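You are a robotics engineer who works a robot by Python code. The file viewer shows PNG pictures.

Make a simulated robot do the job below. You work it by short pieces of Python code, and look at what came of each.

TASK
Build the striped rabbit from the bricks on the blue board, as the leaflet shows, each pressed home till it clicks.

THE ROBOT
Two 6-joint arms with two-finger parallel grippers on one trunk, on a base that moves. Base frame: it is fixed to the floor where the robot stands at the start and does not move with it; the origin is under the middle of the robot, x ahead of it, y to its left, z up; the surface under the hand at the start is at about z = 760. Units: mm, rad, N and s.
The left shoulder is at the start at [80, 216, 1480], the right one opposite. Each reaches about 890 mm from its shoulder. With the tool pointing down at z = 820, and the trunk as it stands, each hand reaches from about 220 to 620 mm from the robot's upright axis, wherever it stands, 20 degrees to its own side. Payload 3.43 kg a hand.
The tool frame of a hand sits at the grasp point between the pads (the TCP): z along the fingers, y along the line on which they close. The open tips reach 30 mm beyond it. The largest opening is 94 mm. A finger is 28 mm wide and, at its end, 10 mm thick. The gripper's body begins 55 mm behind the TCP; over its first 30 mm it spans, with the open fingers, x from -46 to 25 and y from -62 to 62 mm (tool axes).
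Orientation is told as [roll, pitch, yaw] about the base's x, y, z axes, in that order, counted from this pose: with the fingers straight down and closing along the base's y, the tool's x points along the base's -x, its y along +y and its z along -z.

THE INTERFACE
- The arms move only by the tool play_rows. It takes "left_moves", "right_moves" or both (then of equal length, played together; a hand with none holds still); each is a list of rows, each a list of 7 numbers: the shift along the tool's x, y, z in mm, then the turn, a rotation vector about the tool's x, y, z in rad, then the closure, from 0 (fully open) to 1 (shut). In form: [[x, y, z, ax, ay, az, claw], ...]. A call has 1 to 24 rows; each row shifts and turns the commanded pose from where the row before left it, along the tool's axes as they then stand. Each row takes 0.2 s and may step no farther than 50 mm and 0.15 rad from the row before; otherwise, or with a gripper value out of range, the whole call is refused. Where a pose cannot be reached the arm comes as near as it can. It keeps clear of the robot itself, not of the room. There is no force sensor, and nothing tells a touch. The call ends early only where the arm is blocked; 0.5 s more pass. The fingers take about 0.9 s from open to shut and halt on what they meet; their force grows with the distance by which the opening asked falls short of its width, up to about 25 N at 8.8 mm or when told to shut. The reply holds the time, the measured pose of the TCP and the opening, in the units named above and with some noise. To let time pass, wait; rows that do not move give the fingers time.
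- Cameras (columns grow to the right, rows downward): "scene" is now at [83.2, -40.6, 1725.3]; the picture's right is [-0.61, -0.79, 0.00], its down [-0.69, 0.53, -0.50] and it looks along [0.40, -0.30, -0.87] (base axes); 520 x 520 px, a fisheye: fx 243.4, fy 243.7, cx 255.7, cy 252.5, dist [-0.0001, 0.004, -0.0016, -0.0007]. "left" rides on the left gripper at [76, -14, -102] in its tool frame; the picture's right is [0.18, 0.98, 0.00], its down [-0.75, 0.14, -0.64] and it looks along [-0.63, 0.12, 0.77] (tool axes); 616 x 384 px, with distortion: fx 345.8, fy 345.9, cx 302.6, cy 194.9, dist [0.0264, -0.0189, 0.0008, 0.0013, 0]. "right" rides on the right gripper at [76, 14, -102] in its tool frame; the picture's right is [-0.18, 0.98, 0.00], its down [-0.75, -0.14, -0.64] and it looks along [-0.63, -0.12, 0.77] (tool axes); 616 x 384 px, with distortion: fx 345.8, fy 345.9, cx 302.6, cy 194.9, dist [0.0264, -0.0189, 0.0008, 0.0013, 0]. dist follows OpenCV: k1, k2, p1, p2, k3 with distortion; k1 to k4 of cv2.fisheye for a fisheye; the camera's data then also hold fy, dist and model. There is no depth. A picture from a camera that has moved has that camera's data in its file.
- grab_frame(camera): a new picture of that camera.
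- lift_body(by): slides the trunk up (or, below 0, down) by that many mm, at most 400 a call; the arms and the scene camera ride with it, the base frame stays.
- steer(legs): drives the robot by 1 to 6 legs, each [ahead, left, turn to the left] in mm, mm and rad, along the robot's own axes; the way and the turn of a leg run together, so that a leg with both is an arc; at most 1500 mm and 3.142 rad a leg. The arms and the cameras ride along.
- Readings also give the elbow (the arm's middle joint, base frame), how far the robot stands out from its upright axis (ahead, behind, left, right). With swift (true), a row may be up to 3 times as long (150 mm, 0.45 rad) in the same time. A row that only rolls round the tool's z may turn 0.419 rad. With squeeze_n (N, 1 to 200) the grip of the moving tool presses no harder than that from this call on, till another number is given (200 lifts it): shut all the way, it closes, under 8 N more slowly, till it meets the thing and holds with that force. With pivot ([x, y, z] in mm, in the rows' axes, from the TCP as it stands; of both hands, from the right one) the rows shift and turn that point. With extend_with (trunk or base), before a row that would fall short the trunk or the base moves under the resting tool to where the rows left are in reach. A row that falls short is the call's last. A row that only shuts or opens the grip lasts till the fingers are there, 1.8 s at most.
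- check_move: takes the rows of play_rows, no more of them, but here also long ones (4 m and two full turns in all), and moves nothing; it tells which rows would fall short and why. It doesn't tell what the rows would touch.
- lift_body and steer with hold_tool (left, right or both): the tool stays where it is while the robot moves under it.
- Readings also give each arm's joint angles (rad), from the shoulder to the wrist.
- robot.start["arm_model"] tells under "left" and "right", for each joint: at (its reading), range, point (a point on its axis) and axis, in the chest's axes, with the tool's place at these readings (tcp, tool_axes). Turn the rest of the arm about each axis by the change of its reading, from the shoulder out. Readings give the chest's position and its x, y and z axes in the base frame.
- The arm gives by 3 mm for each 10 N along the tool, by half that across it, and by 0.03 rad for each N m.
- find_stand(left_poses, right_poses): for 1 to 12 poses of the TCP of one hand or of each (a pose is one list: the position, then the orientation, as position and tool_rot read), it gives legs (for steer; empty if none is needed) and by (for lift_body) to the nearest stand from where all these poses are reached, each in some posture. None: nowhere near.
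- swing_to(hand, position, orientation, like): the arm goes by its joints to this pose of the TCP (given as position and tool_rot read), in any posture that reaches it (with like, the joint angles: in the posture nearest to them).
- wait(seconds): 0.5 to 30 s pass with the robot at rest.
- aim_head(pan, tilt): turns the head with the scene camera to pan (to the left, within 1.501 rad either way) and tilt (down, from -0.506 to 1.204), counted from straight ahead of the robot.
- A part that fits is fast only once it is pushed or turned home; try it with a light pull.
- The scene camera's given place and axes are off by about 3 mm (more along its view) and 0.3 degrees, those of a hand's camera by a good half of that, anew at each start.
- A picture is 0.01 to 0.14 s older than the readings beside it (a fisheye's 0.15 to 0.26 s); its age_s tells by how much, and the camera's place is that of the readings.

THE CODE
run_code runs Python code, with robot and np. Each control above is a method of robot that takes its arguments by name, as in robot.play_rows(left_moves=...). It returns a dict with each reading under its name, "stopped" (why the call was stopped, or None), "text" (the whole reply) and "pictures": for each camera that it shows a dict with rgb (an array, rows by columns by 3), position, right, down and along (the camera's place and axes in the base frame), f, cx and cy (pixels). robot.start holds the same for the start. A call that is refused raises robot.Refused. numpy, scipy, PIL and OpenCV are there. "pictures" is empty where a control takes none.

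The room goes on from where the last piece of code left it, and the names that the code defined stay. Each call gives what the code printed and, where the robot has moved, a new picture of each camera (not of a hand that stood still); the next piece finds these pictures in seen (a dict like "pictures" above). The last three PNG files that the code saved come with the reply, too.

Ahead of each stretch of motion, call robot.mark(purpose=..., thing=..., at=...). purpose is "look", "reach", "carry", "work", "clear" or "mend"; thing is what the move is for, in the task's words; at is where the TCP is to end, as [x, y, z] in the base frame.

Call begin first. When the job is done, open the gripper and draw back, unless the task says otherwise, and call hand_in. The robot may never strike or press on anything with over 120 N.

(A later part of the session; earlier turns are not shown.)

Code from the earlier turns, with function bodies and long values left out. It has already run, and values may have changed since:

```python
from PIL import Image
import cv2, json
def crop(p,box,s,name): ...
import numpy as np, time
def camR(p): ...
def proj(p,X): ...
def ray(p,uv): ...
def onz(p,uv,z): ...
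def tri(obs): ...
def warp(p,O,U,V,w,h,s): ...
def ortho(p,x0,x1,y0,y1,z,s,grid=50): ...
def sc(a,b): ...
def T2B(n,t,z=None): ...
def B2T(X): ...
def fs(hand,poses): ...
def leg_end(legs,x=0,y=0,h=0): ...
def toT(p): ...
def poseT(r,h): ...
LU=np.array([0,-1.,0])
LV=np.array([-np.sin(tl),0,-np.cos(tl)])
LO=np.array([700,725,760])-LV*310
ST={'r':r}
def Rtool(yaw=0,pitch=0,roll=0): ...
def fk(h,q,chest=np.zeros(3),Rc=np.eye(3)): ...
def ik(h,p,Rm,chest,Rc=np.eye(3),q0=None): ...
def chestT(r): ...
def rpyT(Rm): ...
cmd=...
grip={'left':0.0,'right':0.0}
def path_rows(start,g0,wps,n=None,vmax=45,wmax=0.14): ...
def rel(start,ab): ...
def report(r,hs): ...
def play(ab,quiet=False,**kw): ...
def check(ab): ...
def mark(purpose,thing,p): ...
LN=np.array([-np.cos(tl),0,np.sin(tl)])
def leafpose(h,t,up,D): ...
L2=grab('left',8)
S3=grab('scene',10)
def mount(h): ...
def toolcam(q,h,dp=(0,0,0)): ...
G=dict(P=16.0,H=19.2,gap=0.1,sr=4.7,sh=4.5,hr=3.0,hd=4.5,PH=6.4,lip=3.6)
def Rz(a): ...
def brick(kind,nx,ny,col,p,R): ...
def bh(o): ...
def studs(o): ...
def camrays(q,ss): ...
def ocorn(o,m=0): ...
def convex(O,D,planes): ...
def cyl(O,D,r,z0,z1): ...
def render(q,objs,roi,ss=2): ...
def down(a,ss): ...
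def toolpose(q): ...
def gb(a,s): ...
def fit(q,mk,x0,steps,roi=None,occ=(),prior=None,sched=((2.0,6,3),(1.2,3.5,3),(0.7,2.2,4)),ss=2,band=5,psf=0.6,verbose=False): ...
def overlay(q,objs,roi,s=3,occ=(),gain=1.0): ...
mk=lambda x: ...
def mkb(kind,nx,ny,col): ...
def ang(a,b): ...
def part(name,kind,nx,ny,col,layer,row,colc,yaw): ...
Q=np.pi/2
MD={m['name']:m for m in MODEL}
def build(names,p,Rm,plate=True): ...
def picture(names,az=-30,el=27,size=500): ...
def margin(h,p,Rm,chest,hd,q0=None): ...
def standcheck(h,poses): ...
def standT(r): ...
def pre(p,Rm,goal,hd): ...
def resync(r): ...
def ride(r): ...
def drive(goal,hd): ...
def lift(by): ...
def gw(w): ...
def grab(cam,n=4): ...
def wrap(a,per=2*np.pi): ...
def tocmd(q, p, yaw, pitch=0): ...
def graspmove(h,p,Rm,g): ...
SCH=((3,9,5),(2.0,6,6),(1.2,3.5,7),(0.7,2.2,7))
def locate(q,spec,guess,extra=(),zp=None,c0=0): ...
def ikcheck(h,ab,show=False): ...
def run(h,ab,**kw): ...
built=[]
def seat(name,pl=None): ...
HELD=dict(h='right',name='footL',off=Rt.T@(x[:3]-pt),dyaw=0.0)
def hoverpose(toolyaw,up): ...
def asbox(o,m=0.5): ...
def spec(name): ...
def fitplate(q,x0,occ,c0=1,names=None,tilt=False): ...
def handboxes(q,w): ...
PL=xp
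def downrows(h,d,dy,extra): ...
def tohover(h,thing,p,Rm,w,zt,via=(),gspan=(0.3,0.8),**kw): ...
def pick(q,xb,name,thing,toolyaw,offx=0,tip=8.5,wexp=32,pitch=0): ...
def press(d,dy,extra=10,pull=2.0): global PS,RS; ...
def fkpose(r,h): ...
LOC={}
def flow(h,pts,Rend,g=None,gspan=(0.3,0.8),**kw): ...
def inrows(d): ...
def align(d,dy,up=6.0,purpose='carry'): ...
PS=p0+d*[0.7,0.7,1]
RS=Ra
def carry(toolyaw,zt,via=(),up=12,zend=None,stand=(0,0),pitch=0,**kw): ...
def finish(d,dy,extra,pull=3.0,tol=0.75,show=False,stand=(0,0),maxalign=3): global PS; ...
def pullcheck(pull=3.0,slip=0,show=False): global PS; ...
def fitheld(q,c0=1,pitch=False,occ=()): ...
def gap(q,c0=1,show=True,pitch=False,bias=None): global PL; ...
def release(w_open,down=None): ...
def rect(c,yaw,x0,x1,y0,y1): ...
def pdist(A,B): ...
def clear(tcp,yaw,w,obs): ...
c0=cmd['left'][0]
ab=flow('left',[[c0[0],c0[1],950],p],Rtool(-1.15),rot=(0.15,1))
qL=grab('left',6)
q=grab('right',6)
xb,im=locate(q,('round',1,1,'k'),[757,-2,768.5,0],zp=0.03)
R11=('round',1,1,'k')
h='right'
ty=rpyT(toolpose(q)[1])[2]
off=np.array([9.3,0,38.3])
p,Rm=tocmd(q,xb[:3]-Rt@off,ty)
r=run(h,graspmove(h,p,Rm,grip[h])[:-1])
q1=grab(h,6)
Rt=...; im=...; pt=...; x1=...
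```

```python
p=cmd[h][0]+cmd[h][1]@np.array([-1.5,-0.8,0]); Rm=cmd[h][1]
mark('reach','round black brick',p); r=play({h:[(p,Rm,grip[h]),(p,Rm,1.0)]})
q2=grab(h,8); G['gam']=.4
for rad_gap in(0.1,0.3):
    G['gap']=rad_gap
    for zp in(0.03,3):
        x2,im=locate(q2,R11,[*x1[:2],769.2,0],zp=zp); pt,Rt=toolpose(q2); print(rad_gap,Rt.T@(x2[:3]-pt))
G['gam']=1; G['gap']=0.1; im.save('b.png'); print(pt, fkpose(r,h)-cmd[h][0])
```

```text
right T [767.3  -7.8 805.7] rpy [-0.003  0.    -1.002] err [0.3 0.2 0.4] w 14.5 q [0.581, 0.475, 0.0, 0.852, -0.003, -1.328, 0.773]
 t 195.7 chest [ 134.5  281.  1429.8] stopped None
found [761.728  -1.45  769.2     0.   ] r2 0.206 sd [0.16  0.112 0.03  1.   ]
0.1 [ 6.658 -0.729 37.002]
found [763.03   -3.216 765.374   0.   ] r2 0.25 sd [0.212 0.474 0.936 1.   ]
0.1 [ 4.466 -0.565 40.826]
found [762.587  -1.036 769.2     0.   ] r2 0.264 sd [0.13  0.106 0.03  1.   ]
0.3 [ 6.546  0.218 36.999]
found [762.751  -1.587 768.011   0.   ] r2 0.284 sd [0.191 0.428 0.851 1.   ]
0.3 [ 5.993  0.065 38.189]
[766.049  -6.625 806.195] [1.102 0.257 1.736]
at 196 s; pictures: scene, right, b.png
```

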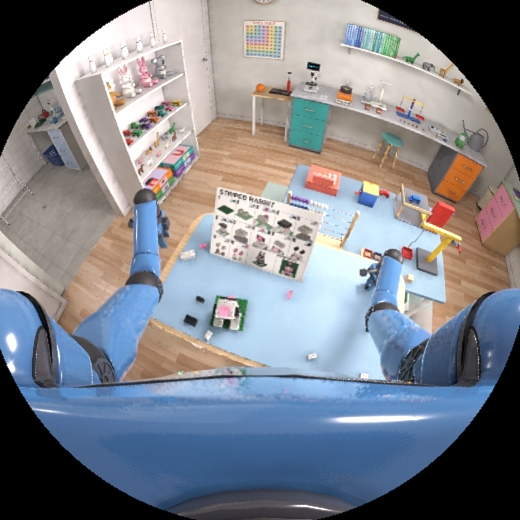

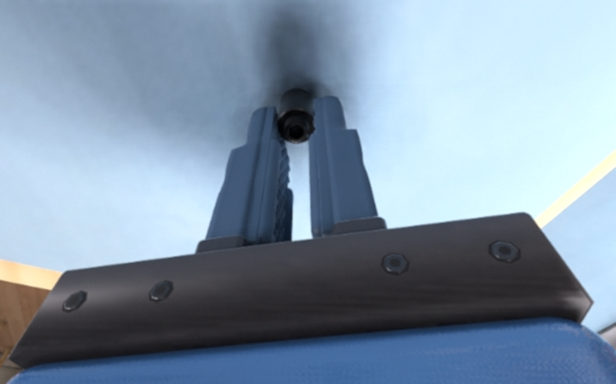

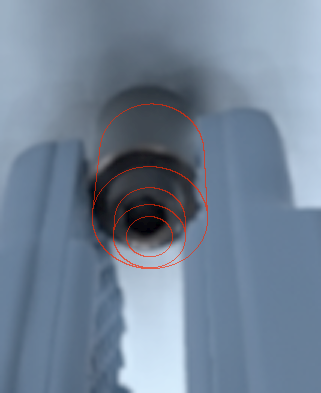

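```python
def roundhand(q,z,x0=9.0,pitch=0,occ=()):
    """x,y of a held 1x1 round in the tool frame for a given depth z"""
    tc=toolcam(q,q['cam']); tc['cam']=q['cam']; Rb=Rtool(0,pitch).T
    mk=lambda x:[brick(*R11,[x[0],x[1],z],Rb)]; G['gam']=.4; best=None
    for dx in(-1.5,0,1.5):
        x,inf=fit(tc,mk,[x0+dx,0],[.3,.3],occ=handboxes(tc,q['w']+3.5),prior=[3,1],sched=SCH[2:],band=3)
        if best is None or inf['r2']>best[1]['r2']: best=x,inf
    G['gam']=1; x,inf=best; print('round in hand',x,z,'r2',inf['r2'])
    return np.array([x[0],x[1],z]),overlay(tc,mk(x),inf['roi'],5,gain=1.8)
o1,im1=roundhand(q1,38.4,8); o2,im2=roundhand(q2,38.3,9.3)
im=Image.new('RGB',(1100,650)); im.paste(im1,(0,0)); im.paste(im2,(550,0)); im.save('b.png')
```

```text
round in hand [ 7.907 -0.941] 38.4 r2 0.656
round in hand [ 8.96  -0.223] 38.3 r2 0.595
at 196 s; pictures: b.png
```

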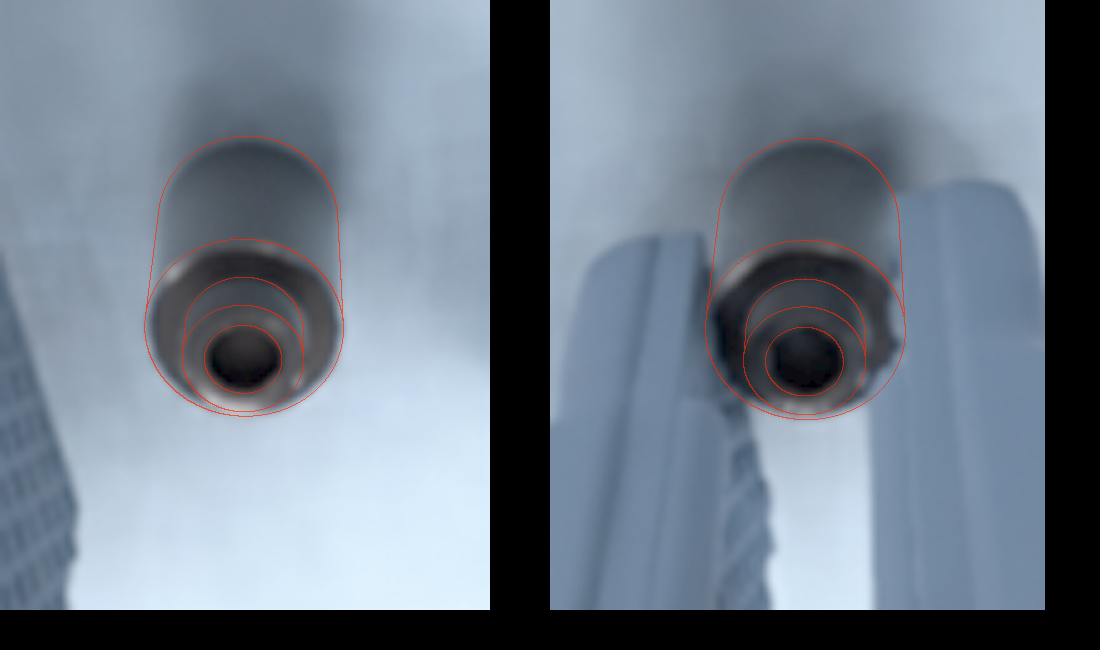

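```python
HELD.clear(); HELD.update(h='right',name='eyeR',thing='round black brick',off=np.array([8.96,-0.15,38.3]),dyaw=0,fixed=True,bias=0)
carry(PL[3]-Q,935,z0=870,up=12,zend=945,stand=(0,-5),via=[(580,230,925)])
q=grab('right'); d,dy=gap(q,c0=0)
```

```text
ik right: rows 17 miss 0.0 elbow z 1066 j4 min 0.95 j6 min -1.92 j7 0.77..2.49
right T [457.7 472.1 920.6] rpy [ 0.001 -0.002 -1.355] err [-0.5 -0.8 -0.8] w 14.5 q [-0.777, 0.147, 0.0, 1.695, -0.002, -1.84, 2.484]
 t 199.6 chest [ 134.7  280.6 1429.8] stopped None
hand [ 8.96 -0.15 38.3 ] dyaw 0.000 r2 fixed | plate [472.33  514.854 767.743   0.213] r2 0.759 | to seat (rows,cols,z) [ -0.68   4.94 -11.15] turn 0.000
at 200 s; pictures: scene, right, a.png
```

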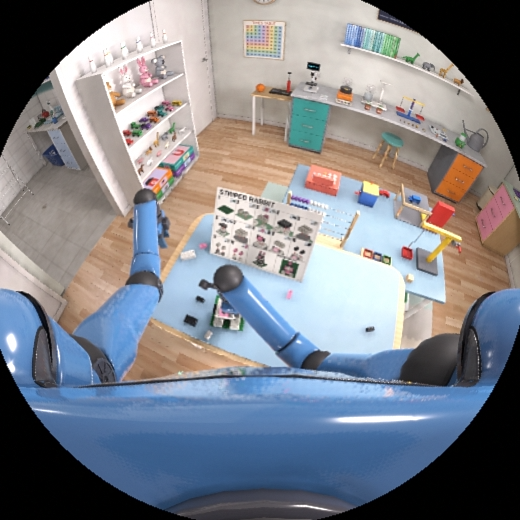

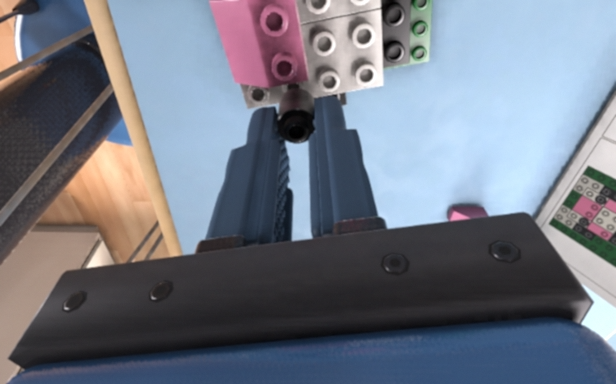

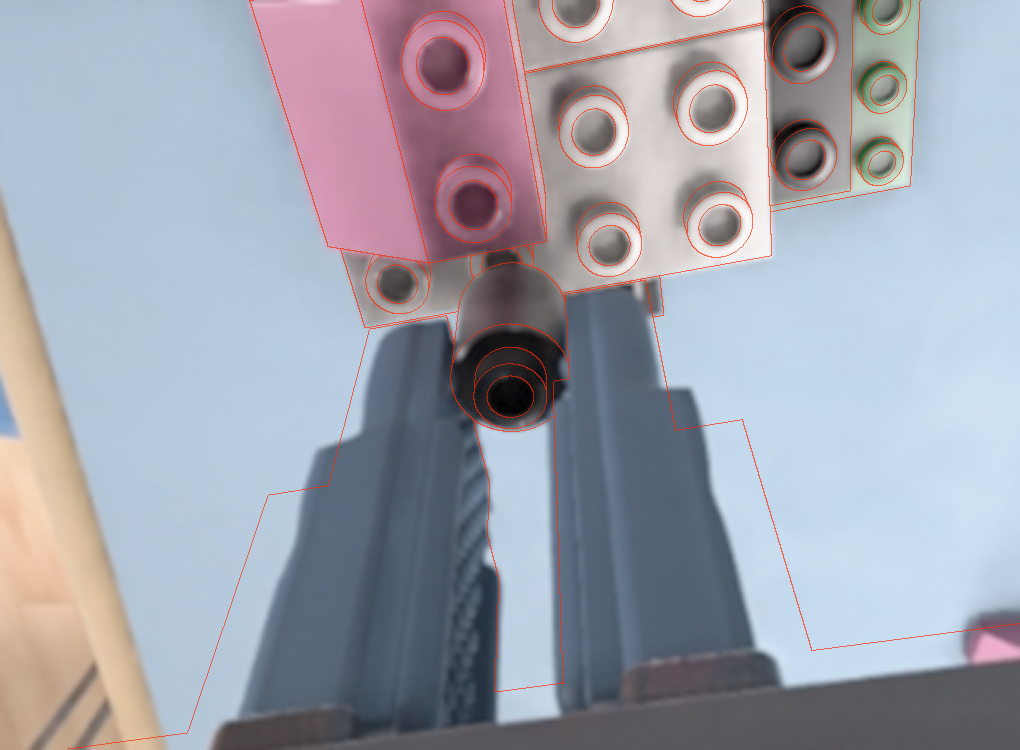

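```python
def slipof(qa,qb,r=9):
    """vertical slide (mm) of the held part between two pictures, from its stud's image"""
    pt,Rt=toolpose(qa); m=MD[HELD['name']]; o=brick(*spec(m['name']),pt+Rt@HELD['off'],Rz(rpyT(Rt)[2]+HELD['dyaw'])); out=[]
    for s in studs(o):
        X=o['p']+o['R']@[s[0],s[1],23.7]; uv=proj(qa,X); g=proj(qa,X+[0,0,1])-uv; u,v=np.round(uv).astype(int)
        def pre_(q): 
            a=np.log(q['rgb'].astype(np.float32).mean(2)+8); return cv2.resize((gb(a,.7)-gb(a,4))[v-r-8:v+r+9,u-r-8:u+r+9],None,fx=5,fy=5,interpolation=cv2.INTER_CUBIC)
        A,B=pre_(qa),pre_(qb); M=cv2.matchTemplate(B,A[40:-40,40:-40],cv2.TM_CCOEFF_NORMED); _,mx,_,loc=cv2.minMaxLoc(M); sh=(np.array(loc)-40)/5
        out.append((round(float(sh@g/(g@g)),2),round(mx,2)))
    print('slide in the pads (mm, match)',out); return np.mean([o[0] for o in out])
q0=q
q,d,dy=finish(d,dy,extra=6,stand=(0,-0.2),show=True); slipof(q0,q)
```

```text
hand [ 8.96 -0.15 38.3 ] dyaw 0.000 r2 fixed | plate [472.051 514.893 768.546   0.212] r2 0.76 | to seat (rows,cols,z) [ 0.82 -0.07 -6.55] turn 0.000
hand [ 8.96 -0.15 38.3 ] dyaw 0.000 r2 fixed | plate [471.582 515.28  768.509   0.211] r2 0.753 | to seat (rows,cols,z) [-0.68 -0.16 -5.75] turn 0.000
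right T [455.6 478.1 912.3] rpy [ 0.003  0.007 -1.354] err [-1.3  0.8  8.5] w 14.6 q [-0.782, 0.154, 0.0, 1.655, 0.002, -1.803, 2.487]
 t 201.7 chest [ 131.8  280.4 1430.5] stopped None
hand [ 8.96 -0.15 38.3 ] dyaw 0.000 r2 fixed | plate [472.848 515.106 769.848   0.212] r2 0.767 | to seat (rows,cols,z) [-0.41 -0.34 -2.82] turn 0.000
pressed: slip 0.00 gap 2.82
Traceback (most recent call last):
  File "code74", line 13, in <module>
    q,d,dy=finish(d,dy,extra=6,stand=(0,-0.2),show=True); slipof(q0,q)
           ~~~~~~^^^^^^^^^^^^^^^^^^^^^^^^^^^^^^^^^^^^^^^
  File "code49", line 14, in finish
    if -d[2]>1.0: raise RuntimeError('not home')
                  ^^^^^^^^^^^^^^^^^^^^^^^^^^^^^^
RuntimeError: not home
at 202 s; pictures: scene, right
```

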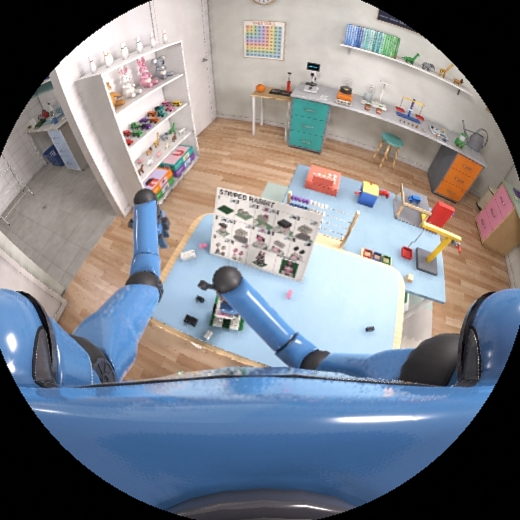

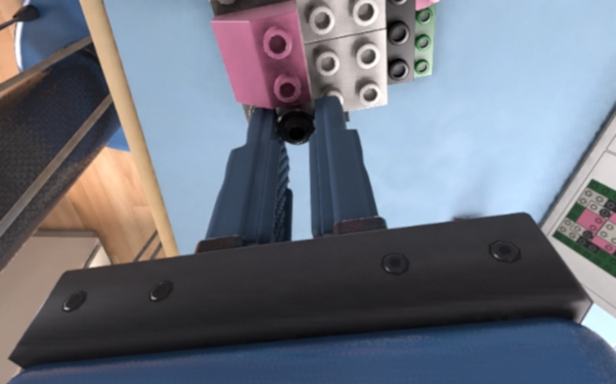

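```python
q=grab('right'); slipof(q0,q)
mark('work',HELD['thing'],PS); r=play({'right':path_rows(cmd['right'],1,[(PS-[0,0,9.5],RS,1,2)])})
q=grab('right'); d,dy=gap(q,c0=0,show=True); sl=slipof(q0,q)
```

```text
slide in the pads (mm, match) [(0.91, 0.95)]
right T [455.9 478.8 911.3] rpy [ 0.003  0.008 -1.354] err [-0.9  1.6 11. ] w 14.5 q [-0.78, 0.154, 0.0, 1.651, 0.003, -1.798, 2.487]
 t 202.4 chest [ 131.5  280.  1430.4] stopped None
hand [ 8.96 -0.15 38.3 ] dyaw 0.000 r2 fixed | plate [471.806 514.981 768.984   0.214] r2 0.746 | to seat (rows,cols,z) [-0.34 -0.58 -1.59] turn 0.000
slide in the pads (mm, match) [(2.43, 0.95)]
at 202 s; pictures: scene, a.png
```

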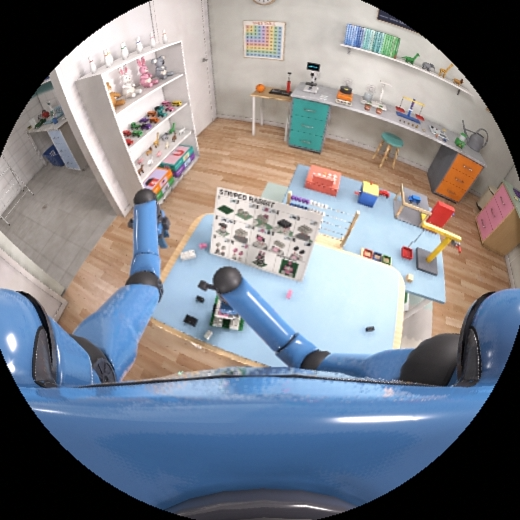

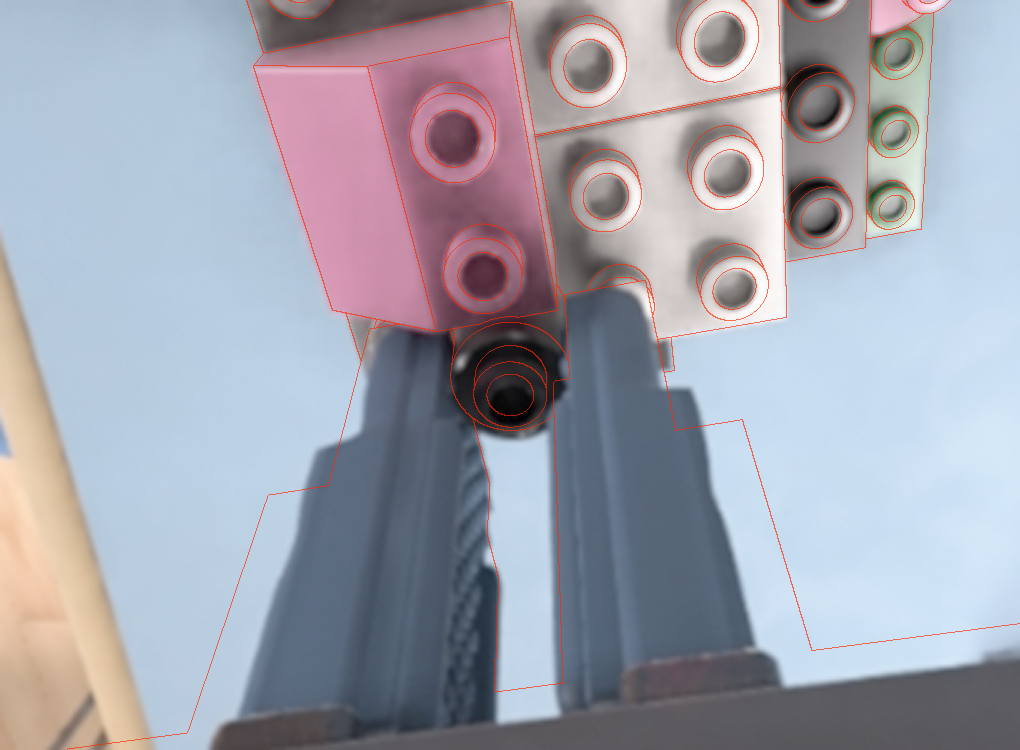

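```python
HELD['off']=HELD['off']-[0,0,2.4]
p=PS+[0,0,8.0-2.4]+Rz(PL[3])@[-0.2,-0.7,0]
mark('mend',HELD['thing'],p); r=play({'right':path_rows(cmd['right'],1,[(PS+[0,0,3.0],RS,1,8),(p,RS,1,8)])})
q=grab('right',10); d,dy=gap(q,c0=0,show=False); slipof(q0,q)
roi=(255,60,345,160); hb=handboxes(q,q['w']+2); pt,Rt=toolpose(q)
o=[brick(*R11,pt+Rt@HELD['off'],np.eye(3))]
im=Image.new('RGB',(1650,600)); im.paste(overlay(q,build(built,PL[:3],Rz(PL[3]))+o,roi,6,hb,gain=2.2),(0,0)); im.paste(overlay(q,[],roi,6,gain=2.2),(550,0)); im.paste(overlay(q0,[],roi,6,gain=2.2),(1100,0)); im.save('a.png')
```

```text
right T [456.3 476.5 914.1] rpy [ 0.001 -0.002 -1.354] err [-0.4  0.  -1.3] w 14.5 q [-0.784, 0.152, 0.0, 1.67, -0.003, -1.822, 2.489]
 t 203.4 chest [ 133.   280.6 1429. ] stopped None
hand [ 8.96 -0.15 35.9 ] dyaw 0.000 r2 fixed | plate [473.143 515.161 768.333   0.212] r2 0.772 | to seat (rows,cols,z) [-0.1   1.38 -8.15] turn 0.000
slide in the pads (mm, match) [(2.37, 0.97)]
at 203 s; pictures: scene, right, a.png
```

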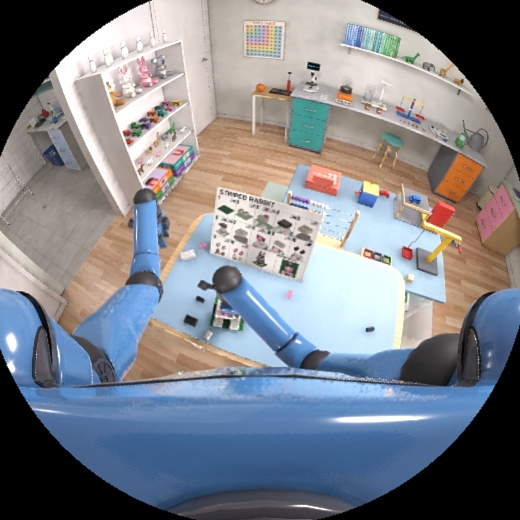

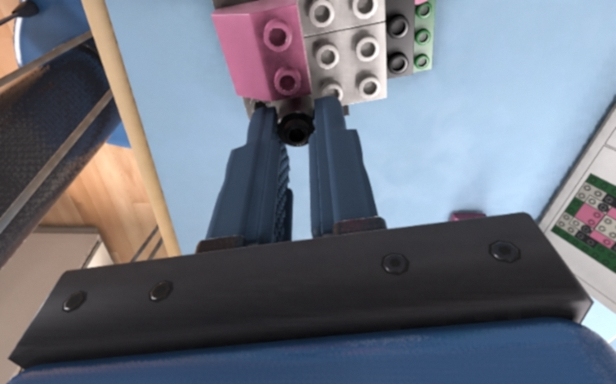

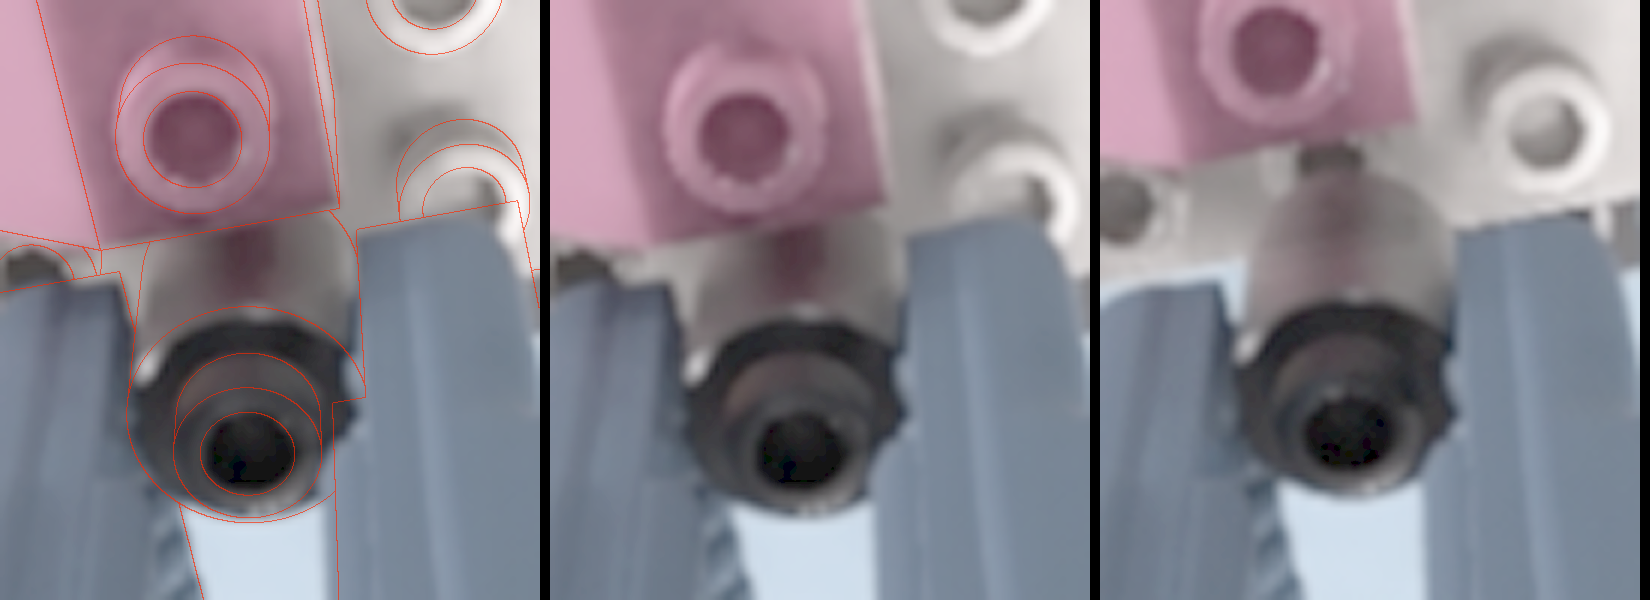

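```python
HELD['off'][1]=0.08
d,dy=gap(q,c0=3,show=False)
align(d*[0.8,0.8,1],0,5.3,'mend'); q=grab('right'); d,dy=gap(q,c0=0,show=False)
if np.hypot(*d[:2])<0.9:
    align(d*[0.6,0.6,1],0,1.5,'work'); q=grab('right'); d,dy=gap(q,c0=0,show=False); slipof(q0,q)
```

```text
hand [ 8.96  0.08 35.9 ] dyaw 0.000 r2 fixed | plate [473.146 515.16  768.351   0.212] r2 0.773 | to seat (rows,cols,z) [-0.33  1.38 -8.13] turn 0.000
hand [ 8.96  0.08 35.9 ] dyaw 0.000 r2 fixed | plate [472.405 514.601 769.554   0.212] r2 0.765 | to seat (rows,cols,z) [ 0.33 -0.39 -6.28] turn 0.000
hand [ 8.96  0.08 35.9 ] dyaw 0.000 r2 fixed | plate [471.551 515.819 769.978   0.209] r2 0.756 | to seat (rows,cols,z) [-0.09 -0.13 -2.79] turn 0.000
slide in the pads (mm, match) [(2.37, 0.97)]
at 204 s; pictures: scene, right
```

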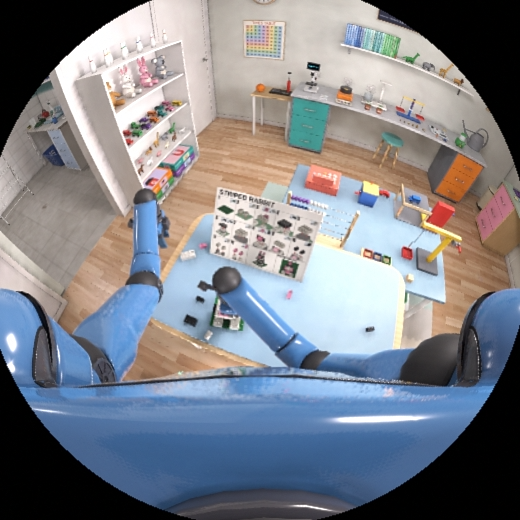

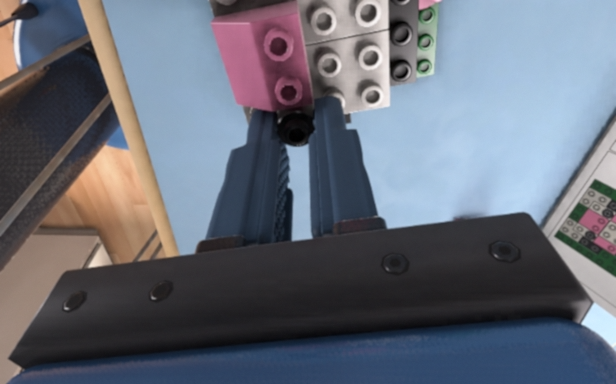

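```python
PS=cmd['right'][0]-[0,0,1.5]; RS=cmd['right'][1]
mark('work',HELD['thing'],PS); r=play({'right':path_rows(cmd['right'],1,[(PS-[0,0,6]+Rz(PL[3])@[0,-0.6,0],RS,1,2.6)])})
q=grab('right'); d,dy=gap(q,c0=0,show=False); sl=slipof(q0,q)-2.37; print('gap',-d[2]+sl)
```

```text
right T [455.1 476.6 906.2] rpy [ 0.005  0.007 -1.356] err [-1.6 -0.1  5.9] w 14.5 q [-0.784, 0.147, 0.0, 1.648, 0.0, -1.787, 2.491]
 t 205.2 chest [ 133.4  282.3 1430.3] stopped None
hand [ 8.96  0.08 35.9 ] dyaw 0.000 r2 fixed | plate [472.577 515.913 768.728   0.213] r2 0.745 | to seat (rows,cols,z) [-0.01 -0.15  0.21] turn 0.000
slide in the pads (mm, match) [(2.52, 0.97)]
gap -0.06295574633666101
at 205 s; pictures: scene
```

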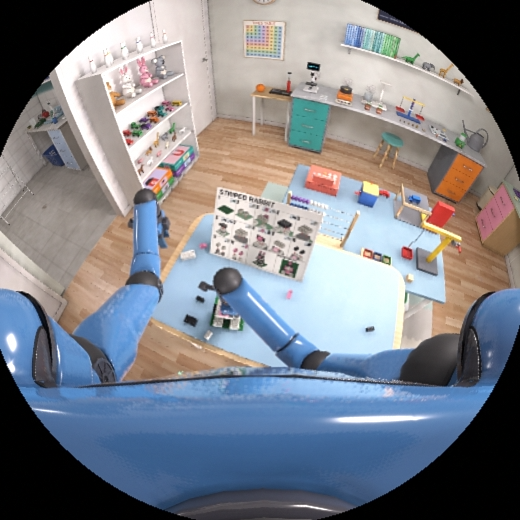

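```python
q,d,dy=pullcheck(pull=1.8); print('gap',-d[2]+slipof(q0,q)-2.37)
```

```text
hand [ 8.96  0.08 35.9 ] dyaw 0.000 r2 fixed | plate [472.136 515.844 770.704   0.212] r2 0.748 | to seat (rows,cols,z) [-0.09 -0.13 -0.24] turn 0.000
pulled: gap 0.24, model lifted 1.6
slide in the pads (mm, match) [(2.52, 0.97)]
gap 0.3896795407855733
at 206 s; pictures: scene
```

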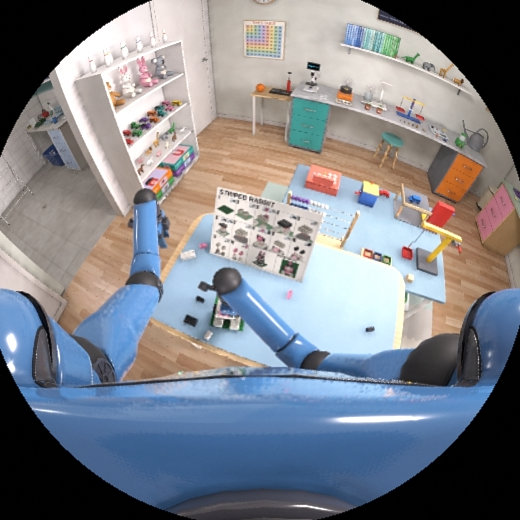

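```python
release(26,down=0.3)
x0=LOC['k12R']
r=tohover('right','black 1x2 brick',(x0[0]-3,x0[1],862),Rtool(x0[3]-Q),52,948,via=[(510,300,935)],gspan=(0.4,1))
B=np.array([150,410,1430.]); hdB=-0.35
c0,h0=standT(ST['r'])
for s in(0.25,0.5,0.75,1):
    c=c0+(B-c0)*s; hh=h0+(hdB-h0)*s
    print(s,margin('right',*cmd['right'],c,hh)[:2],margin('left',*cmd['left'],c,hh,np.array(ST['r']['left_joint angles']))[:2])
PITCH=-0.25
for z,zc in((985,1430),(865,1310),(806,1310)):
    print(z,margin('left',(835,770,z),Rtool(-Q,PITCH),(150,410,zc),hdB,np.array(ST['r']['left_joint angles'])))
print(margin('right',*cmd['right'],(150,410,1310),hdB))
```

```text
opened to 26.4
ik right: rows 17 miss 0.0 elbow z 1065 j4 min 1.68 j6 min -1.94 j7 -0.84..2.49
right T [577.2 -39.2 863.3] rpy [-0.003 -0.003  0.376] err [-0.3  2.3  1.3] w 52.5 q [0.813, -0.08, 0.0, 1.773, -0.002, -1.689, -0.838]
 t 210.7 chest [ 133.3  281.8 1429. ] stopped None
0.25 (array([ 0.63,  0.01,  0.  ,  1.68, -0.  , -1.69, -0.83]), np.float64(0.0)) (array([ 0.43,  0.46,  0.  ,  1.35, -0.  , -1.81, -1.75]), np.float64(0.0))
0.5 (array([ 0.45,  0.11,  0.  ,  1.56, -0.  , -1.67, -0.83]), np.float64(0.0)) (array([ 0.62,  0.32,  0.  ,  1.56, -0.  , -1.88, -1.77]), np.float64(0.0))
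0.75 (array([ 0.29,  0.22,  0.  ,  1.41, -0.  , -1.63, -0.84]), np.float64(0.0)) (array([ 0.82,  0.21,  0.  ,  1.72, -0.  , -1.93, -1.79]), np.float64(0.0))
1 (array([ 0.13,  0.36,  0.  ,  1.21, -0.  , -1.57, -0.86]), np.float64(0.0)) (array([ 1.03,  0.12,  0.  ,  1.84, -0.  , -1.96, -1.83]), np.float64(0.0))
985 (array([ 0.76,  0.72,  0.  ,  0.98,  0.23, -1.79, -1.94]), np.float64(0.0), array([ 542.,  692., 1181.]))
865 (array([ 0.76,  0.72,  0.  ,  0.98,  0.23, -1.79, -1.94]), np.float64(0.0), array([ 542.,  692., 1061.]))
806 (array([ 0.76,  0.74,  0.  ,  0.74,  0.23, -1.59, -1.99]), np.float64(0.0), array([ 548.,  695., 1068.]))
(array([ 0.13,  0.39,  0.  ,  1.55, -0.  , -1.93, -0.86]), np.float64(0.0), array([302., 101., 988.]))
at 211 s; pictures: scene, right
```

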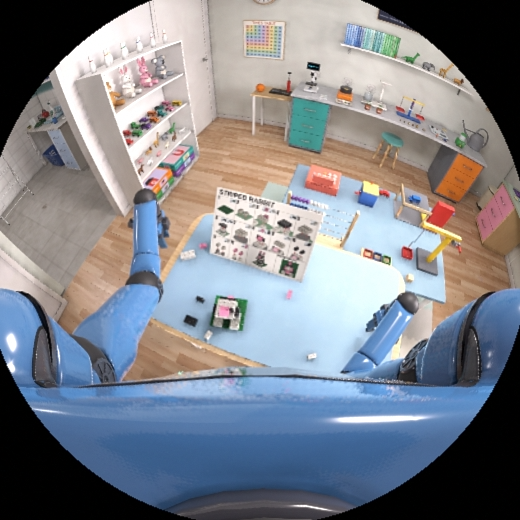

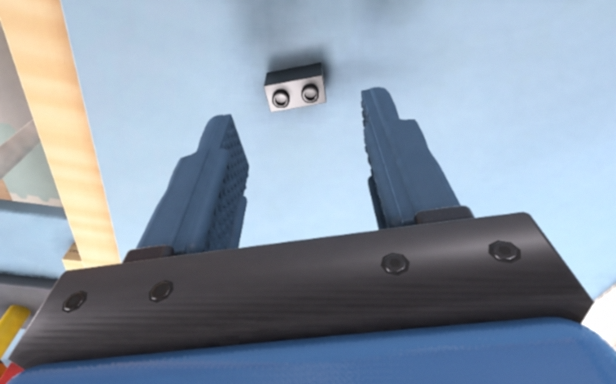

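```python
def drive(goal,hd,**kw):
    c,h0=standT(ST['r']); d=(Rz(-h0)@np.r_[np.array(goal[:2])-c[:2],0])[:2]; t=hd-h0
    if abs(t)>1e-4: d=np.linalg.solve(np.array([[np.sin(t),-(1-np.cos(t))],[1-np.cos(t),np.sin(t)]])/t,d)
    r=robot.steer(legs=[[float(d[0]),float(d[1]),float(t)]],**kw); ride(r); print('stand',*standT(r),r['stopped']); return r
def lift(by,**kw):
    r=robot.lift_body(by=float(by),**kw); ride(r); print('trunk',standT(r)[0],r['stopped']); return r
mark('reach','round black brick',(835,780,865))
r=drive(B,hdB,hold_tool='both'); report(r,('left','right'))
assert not r['stopped']
p=np.array([833,795,990.]); ab=flow('left',[p],Rtool(-Q,PITCH),g=gw(38),rot=(0,1))
mark('reach','round black brick',p); r=run('left',ab)
```

```text
stand [ 150.573  410.723 1429.3  ] -0.3583976735803406 None
left T [601.9 827.3 956.9] rpy [-0.001 -0.004 -1.158] err [0. 0. 0.] w 41.6 q [1.038, 0.119, 0.0, 1.847, 0.005, -1.967, -1.838]
right T [572.3 -41.2 862.4] rpy [ 0.001 -0.001  0.369] err [0. 0. 0.] w 52.5 q [0.127, 0.356, 0.0, 1.22, 0.003, -1.576, -0.855]
 t 216.8 chest [ 150.6  410.7 1429.3] stopped None
ik left: rows 8 miss 0.0 elbow z 1077 j4 min 0.94 j6 min -1.97 j7 -1.99..-1.84
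left T [834.8 796.  989. ] rpy [ 0.002 -0.253 -1.571] err [ 1.8  1.  -1. ] w 37.4 q [0.815, 0.749, 0.0, 0.935, 0.234, -1.789, -1.988]
 t 219.0 chest [ 150.4  411.1 1429.3] stopped None
at 219 s; pictures: scene, right, left
```

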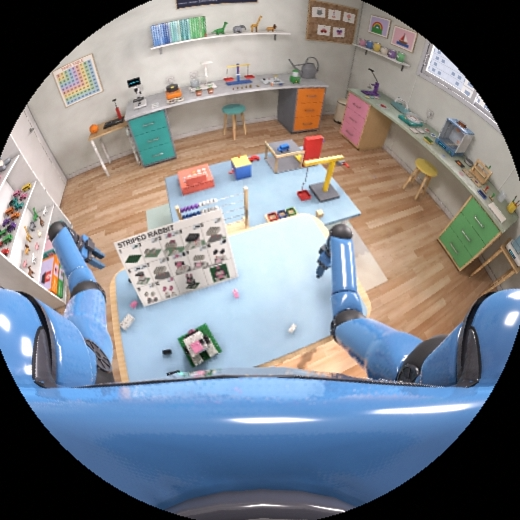

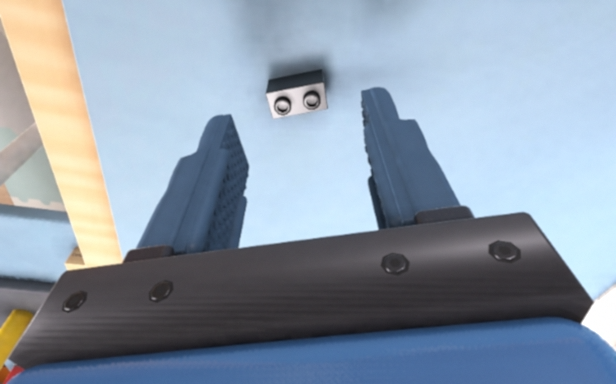

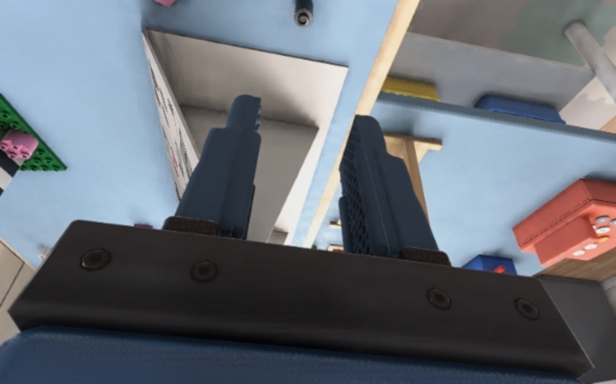

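```python
q=grab('left',6); G['gam']=.4; g0=onz(q,(304,17),790); xb,im=locate(q,R11,[g0[0],g0[1],768.5,0],zp=0.03); G['gam']=1
print(onz(q,[(145,31),(347,67),(180,103),(317,127)],768.5))
for uv in((160,120),(178,195),(320,140),(297,200)):
    d_=ray(q,uv)[0]; t_=(708-q['position'][1])/d_[1]; print(uv,q['position']+d_*t_)
Image.fromarray(q['rgb']).crop((100,0,420,260)).resize((1120,910),Image.BICUBIC).save('a.png')
```

```text
found [835.865 750.243 768.5     0.   ] r2 0.923 sd [0.066 0.043 0.03  1.   ]
[[697.484 699.513 768.5  ]
 [888.148 702.068 768.5  ]
 [720.482 620.544 768.5  ]
 [876.29  618.905 768.5  ]]
(160, 120) [743.825 708.    885.599]
(178, 195) [771.478 708.    947.268]
(320, 140) [861.285 708.    879.648]
(297, 200) [846.379 708.    938.599]
at 219 s; pictures: a.png
```

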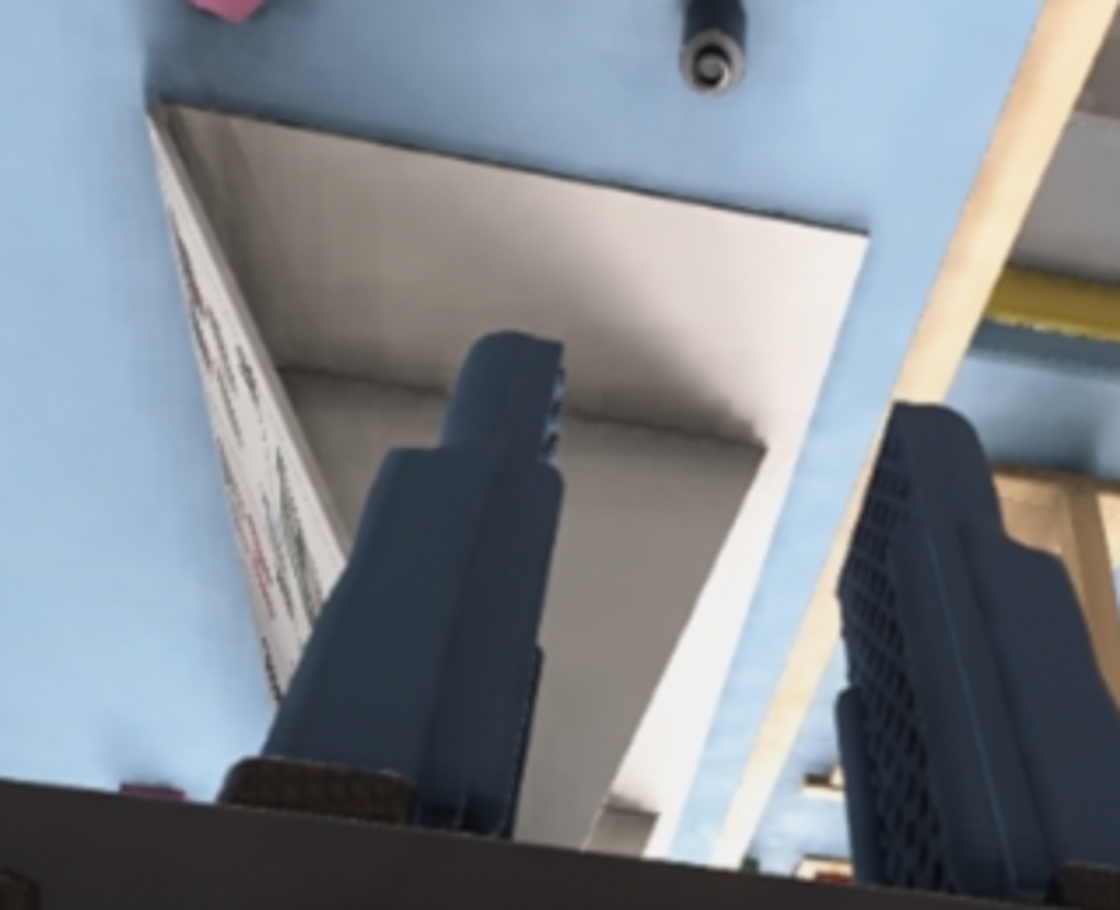

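```python
mark('reach','round black brick',cmd['left'][0]-[0,0,120]); r=lift(-120,hold_tool='right'); assert not r['stopped']
h='left'; q=grab(h,6); G['gam']=.4; xb,im=locate(q,R11,xb,zp=0.03); G['gam']=1
PITCH=-0.2; Rt=Rtool(-Q,PITCH); off=np.array([-6.3,0,39.3])
p,Rm=tocmd(q,xb[:3]-Rt@off,-Q,PITCH); print(p,cmd[h][0])
mark('reach','round black brick',p); r=run(h,graspmove(h,p,Rm,grip[h])[:-1])
q1=grab(h,8); G['gam']=.4
x1,im=locate(q1,R11,xb,zp=0.03); pt,Rt=toolpose(q1); print(Rt.T@(x1[:3]-pt),rpyT(Rt))
G['gam']=1; im.save('b.png'); print(pt, fkpose(r,h))
```

```text
trunk [ 150.891  411.656 1311.4  ] None
found [834.758 750.022 768.495   0.   ] r2 0.868 sd [0.06  0.055 0.03  1.   ]
[832.474 764.189 806.122] [832.325 796.885 870.9  ]
ik left: rows 6 miss 0.0 elbow z 1052 j4 min 0.85 j6 min -1.76 j7 -1.98..-1.95
left T [834.2 764.6 806.1] rpy [ 0.004 -0.205 -1.577] err [ 1.7  0.4 -0. ] w 37.4 q [0.75, 0.695, 0.0, 0.836, 0.192, -1.607, -1.969]
 t 222.7 chest [ 151.   411.7 1311.4] stopped None
found [833.855 749.583 768.483   0.   ] r2 0.861 sd [0.034 0.037 0.029 1.   ]
[-5.88  -0.418 38.899] [ 0.005 -0.209 -1.573]
[834.108 763.391 805.322] [834.42  763.744 806.494]
at 223 s; pictures: scene, left, b.png
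```

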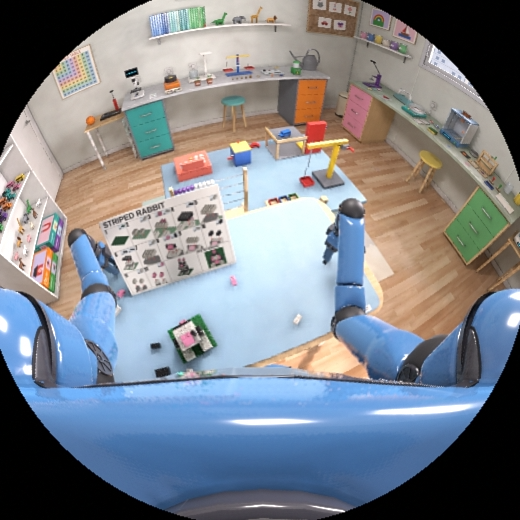

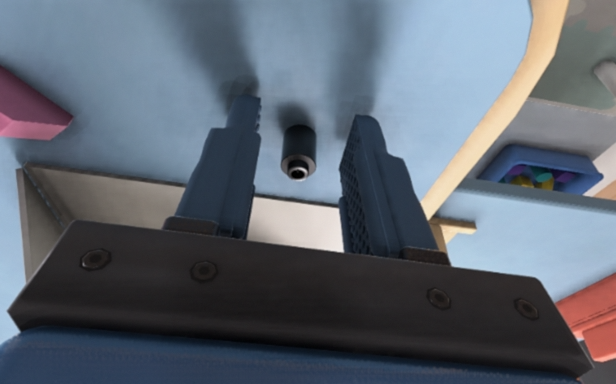

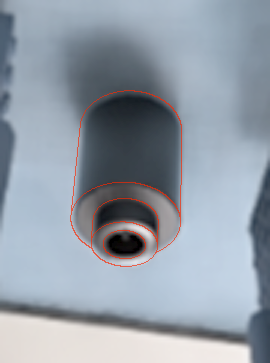

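```python
mark('reach','round black brick',cmd[h][0]); r=play({h:[(cmd[h][0],cmd[h][1],1.0)]})
q2=grab(h,8)
ZH=39.5
o1,im1=roundhand(q1,ZH,-6.2,-0.207); o2,im2=roundhand(q2,ZH,-6.2,-0.207)
im=Image.new('RGB',(1100,650)); im.paste(im1,(0,0)); im.paste(im2,(550,0)); im.save('b.png'); print(toolpose(q2)[0])
assert 12<q2['w']<17
mark('carry','round black brick',cmd[h][0]+[0,0,135]); r=lift(135,hold_tool='right')
```

```text
left T [834.2 764.3 805.7] rpy [ 0.004 -0.205 -1.577] err [ 1.7  0.1 -0.4] w 14.6 q [0.75, 0.695, 0.0, 0.834, 0.192, -1.606, -1.967]
 t 223.5 chest [ 150.9  411.7 1311.4] stopped None
round in hand [-6.318 -0.185] 39.5 r2 0.876
round in hand [-6.028 -0.217] 39.5 r2 0.832
[834.158 762.996 804.995]
trunk [ 150.937  412.294 1444.9  ] None
at 226 s; pictures: scene, left, b.png
```

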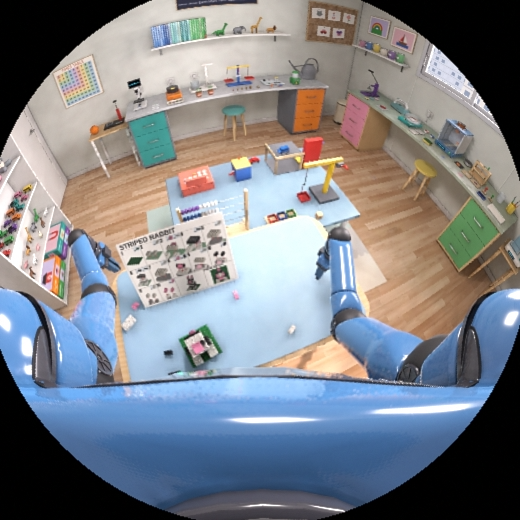

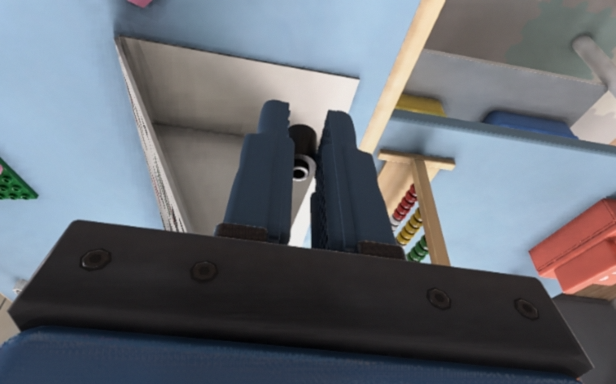

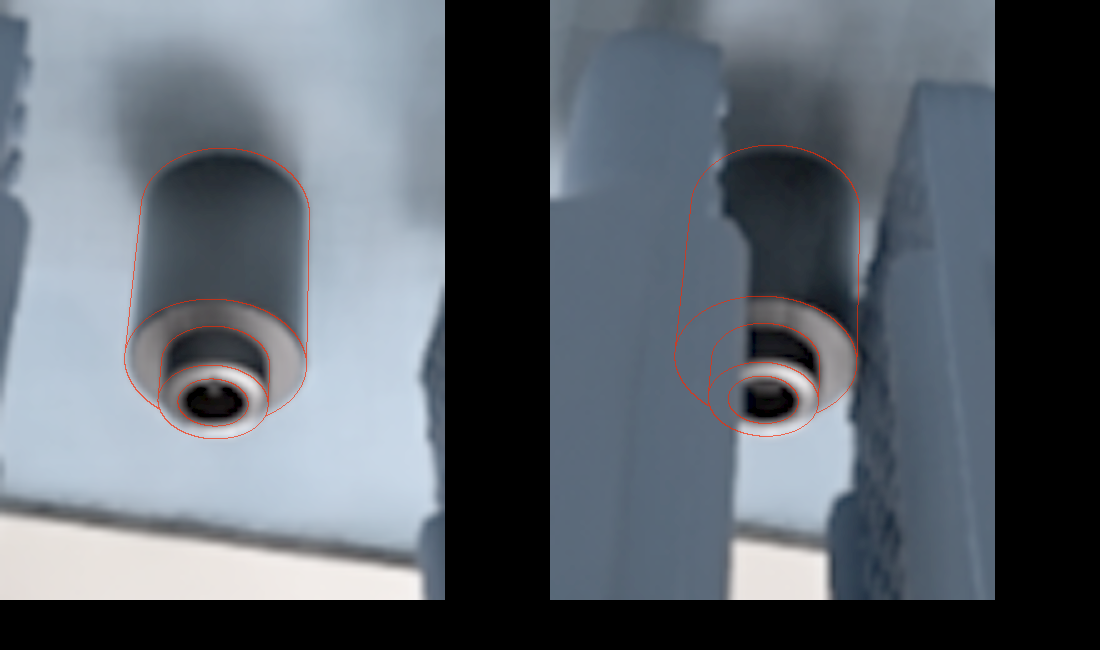

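```python
HELD.clear(); HELD.update(h='left',name='eyeL',thing='round black brick',off=np.array([-6.1,-0.2,39.3]),dyaw=0,fixed=True,bias=0)
s,_=seat('eyeL'); Rm=Rtool(PL[3]-Q,-0.205); p=s+[0,0,13]-Rm@HELD['off']+Rz(PL[3])@[0,8,0]
ab=flow('left',[[720,785,945],[590,740,948],[p[0],p[1]+8,948],p],Rm)
mark('carry','round black brick',p); r=run('left',ab)
q=grab('left'); d,dy=gap(q,c0=0); print(rpyT(toolpose(q)[1]))
```

```text
ik left: rows 14 miss 0.0 elbow z 1081 j4 min 0.96 j6 min -1.98 j7 -2.01..-1.42
left hand would fall short: row 9, 10, 11, 12, 13, 14 (row 9: the arm would meet the robot's body; short by 8.0 mm and 0.0 rad; no clear posture reaches the last pose from here; it does with the base 71.0 mm ahead and 71.0 to the left; it does with the tool turned by [0.262, 0.035, -0.035] rad about the base axes; with extend_with the robot looks for a place from which the rows are in reach)
Traceback (most recent call last):
  File "code85", line 5, in <module>
    mark('carry','round black brick',p); r=run('left',ab)
                                           ~~~^^^^^^^^^^^
  File "code22", line 36, in run
    if not(ok and 'every row' in c['text']): print(c['text']); raise RuntimeError('not in reach')
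                                                               ^^^^^^^^^^^^^^^^^^^^^^^^^^^^^^^^^^
RuntimeError: not in reach
at 226 s; pictures: scene
```

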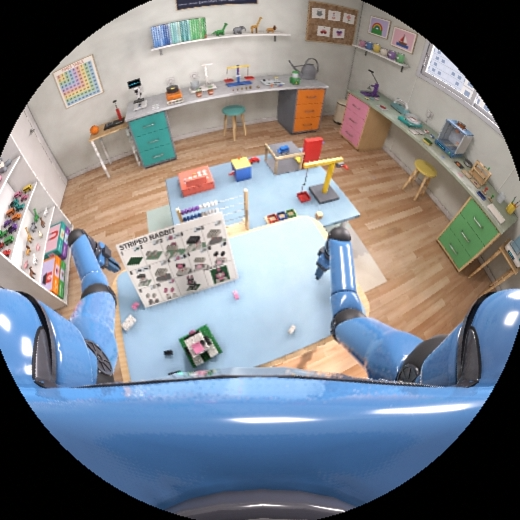

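```python
C=np.array([140,410,1445.])
mark('carry','round black brick',(656,979,940)); r=drive(C,0.0,hold_tool='right'); report(r,('left','right'))
assert not r['stopped']
s,_=seat('eyeL'); Rm=Rtool(PL[3]-Q,-0.205); p=s+[0,0,13]-Rm@HELD['off']+Rz(PL[3])@[0,10,0]
ab=flow('left',[[p[0],p[1]+8,948],p],Rm)
mark('carry','round black brick',p); r=run('left',ab)
q=grab('left'); d,dy=gap(q,c0=0); print(rpyT(toolpose(q)[1]))
```

```text
stand [ 139.431  409.727 1445.   ] -0.005254509000817375 None
left T [660.6 975.6 940.9] rpy [ 0.003 -0.207 -1.222] err [0. 0. 0.] w 14.6 q [0.75, 0.693, 0.0, 0.843, 0.192, -1.613, -1.967]
right T [571.  -43.2 862.6] rpy [ 0.003 -0.001  0.363] err [0. 0. 0.] w 52.5 q [0.588, 0.195, 0.0, 1.401, 0.003, -1.597, -0.958]
 t 229.7 chest [ 139.4  409.7 1445. ] stopped None
ik left: rows 13 miss 0.0 elbow z 1081 j4 min 0.96 j6 min -1.92 j7 -1.94..-1.20
left T [438.3 557.8 920.1] rpy [ 0.006 -0.213 -1.361] err [-0.4  0.1 -1.2] w 14.6 q [-0.108, -0.41, 0.0, 2.168, 0.201, -1.681, -1.215]
 t 232.8 chest [ 139.6  409.3 1445. ] stopped None
hand [-6.1 -0.2 39.3] dyaw 0.000 r2 fixed | plate [472.039 515.137 769.766   0.215] r2 0.677 | to seat (rows,cols,z) [ -0.43 -10.97 -11.04] turn 0.000
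[ 0.004 -0.214 -1.357]
at 233 s; pictures: scene, right, left, a.png
```

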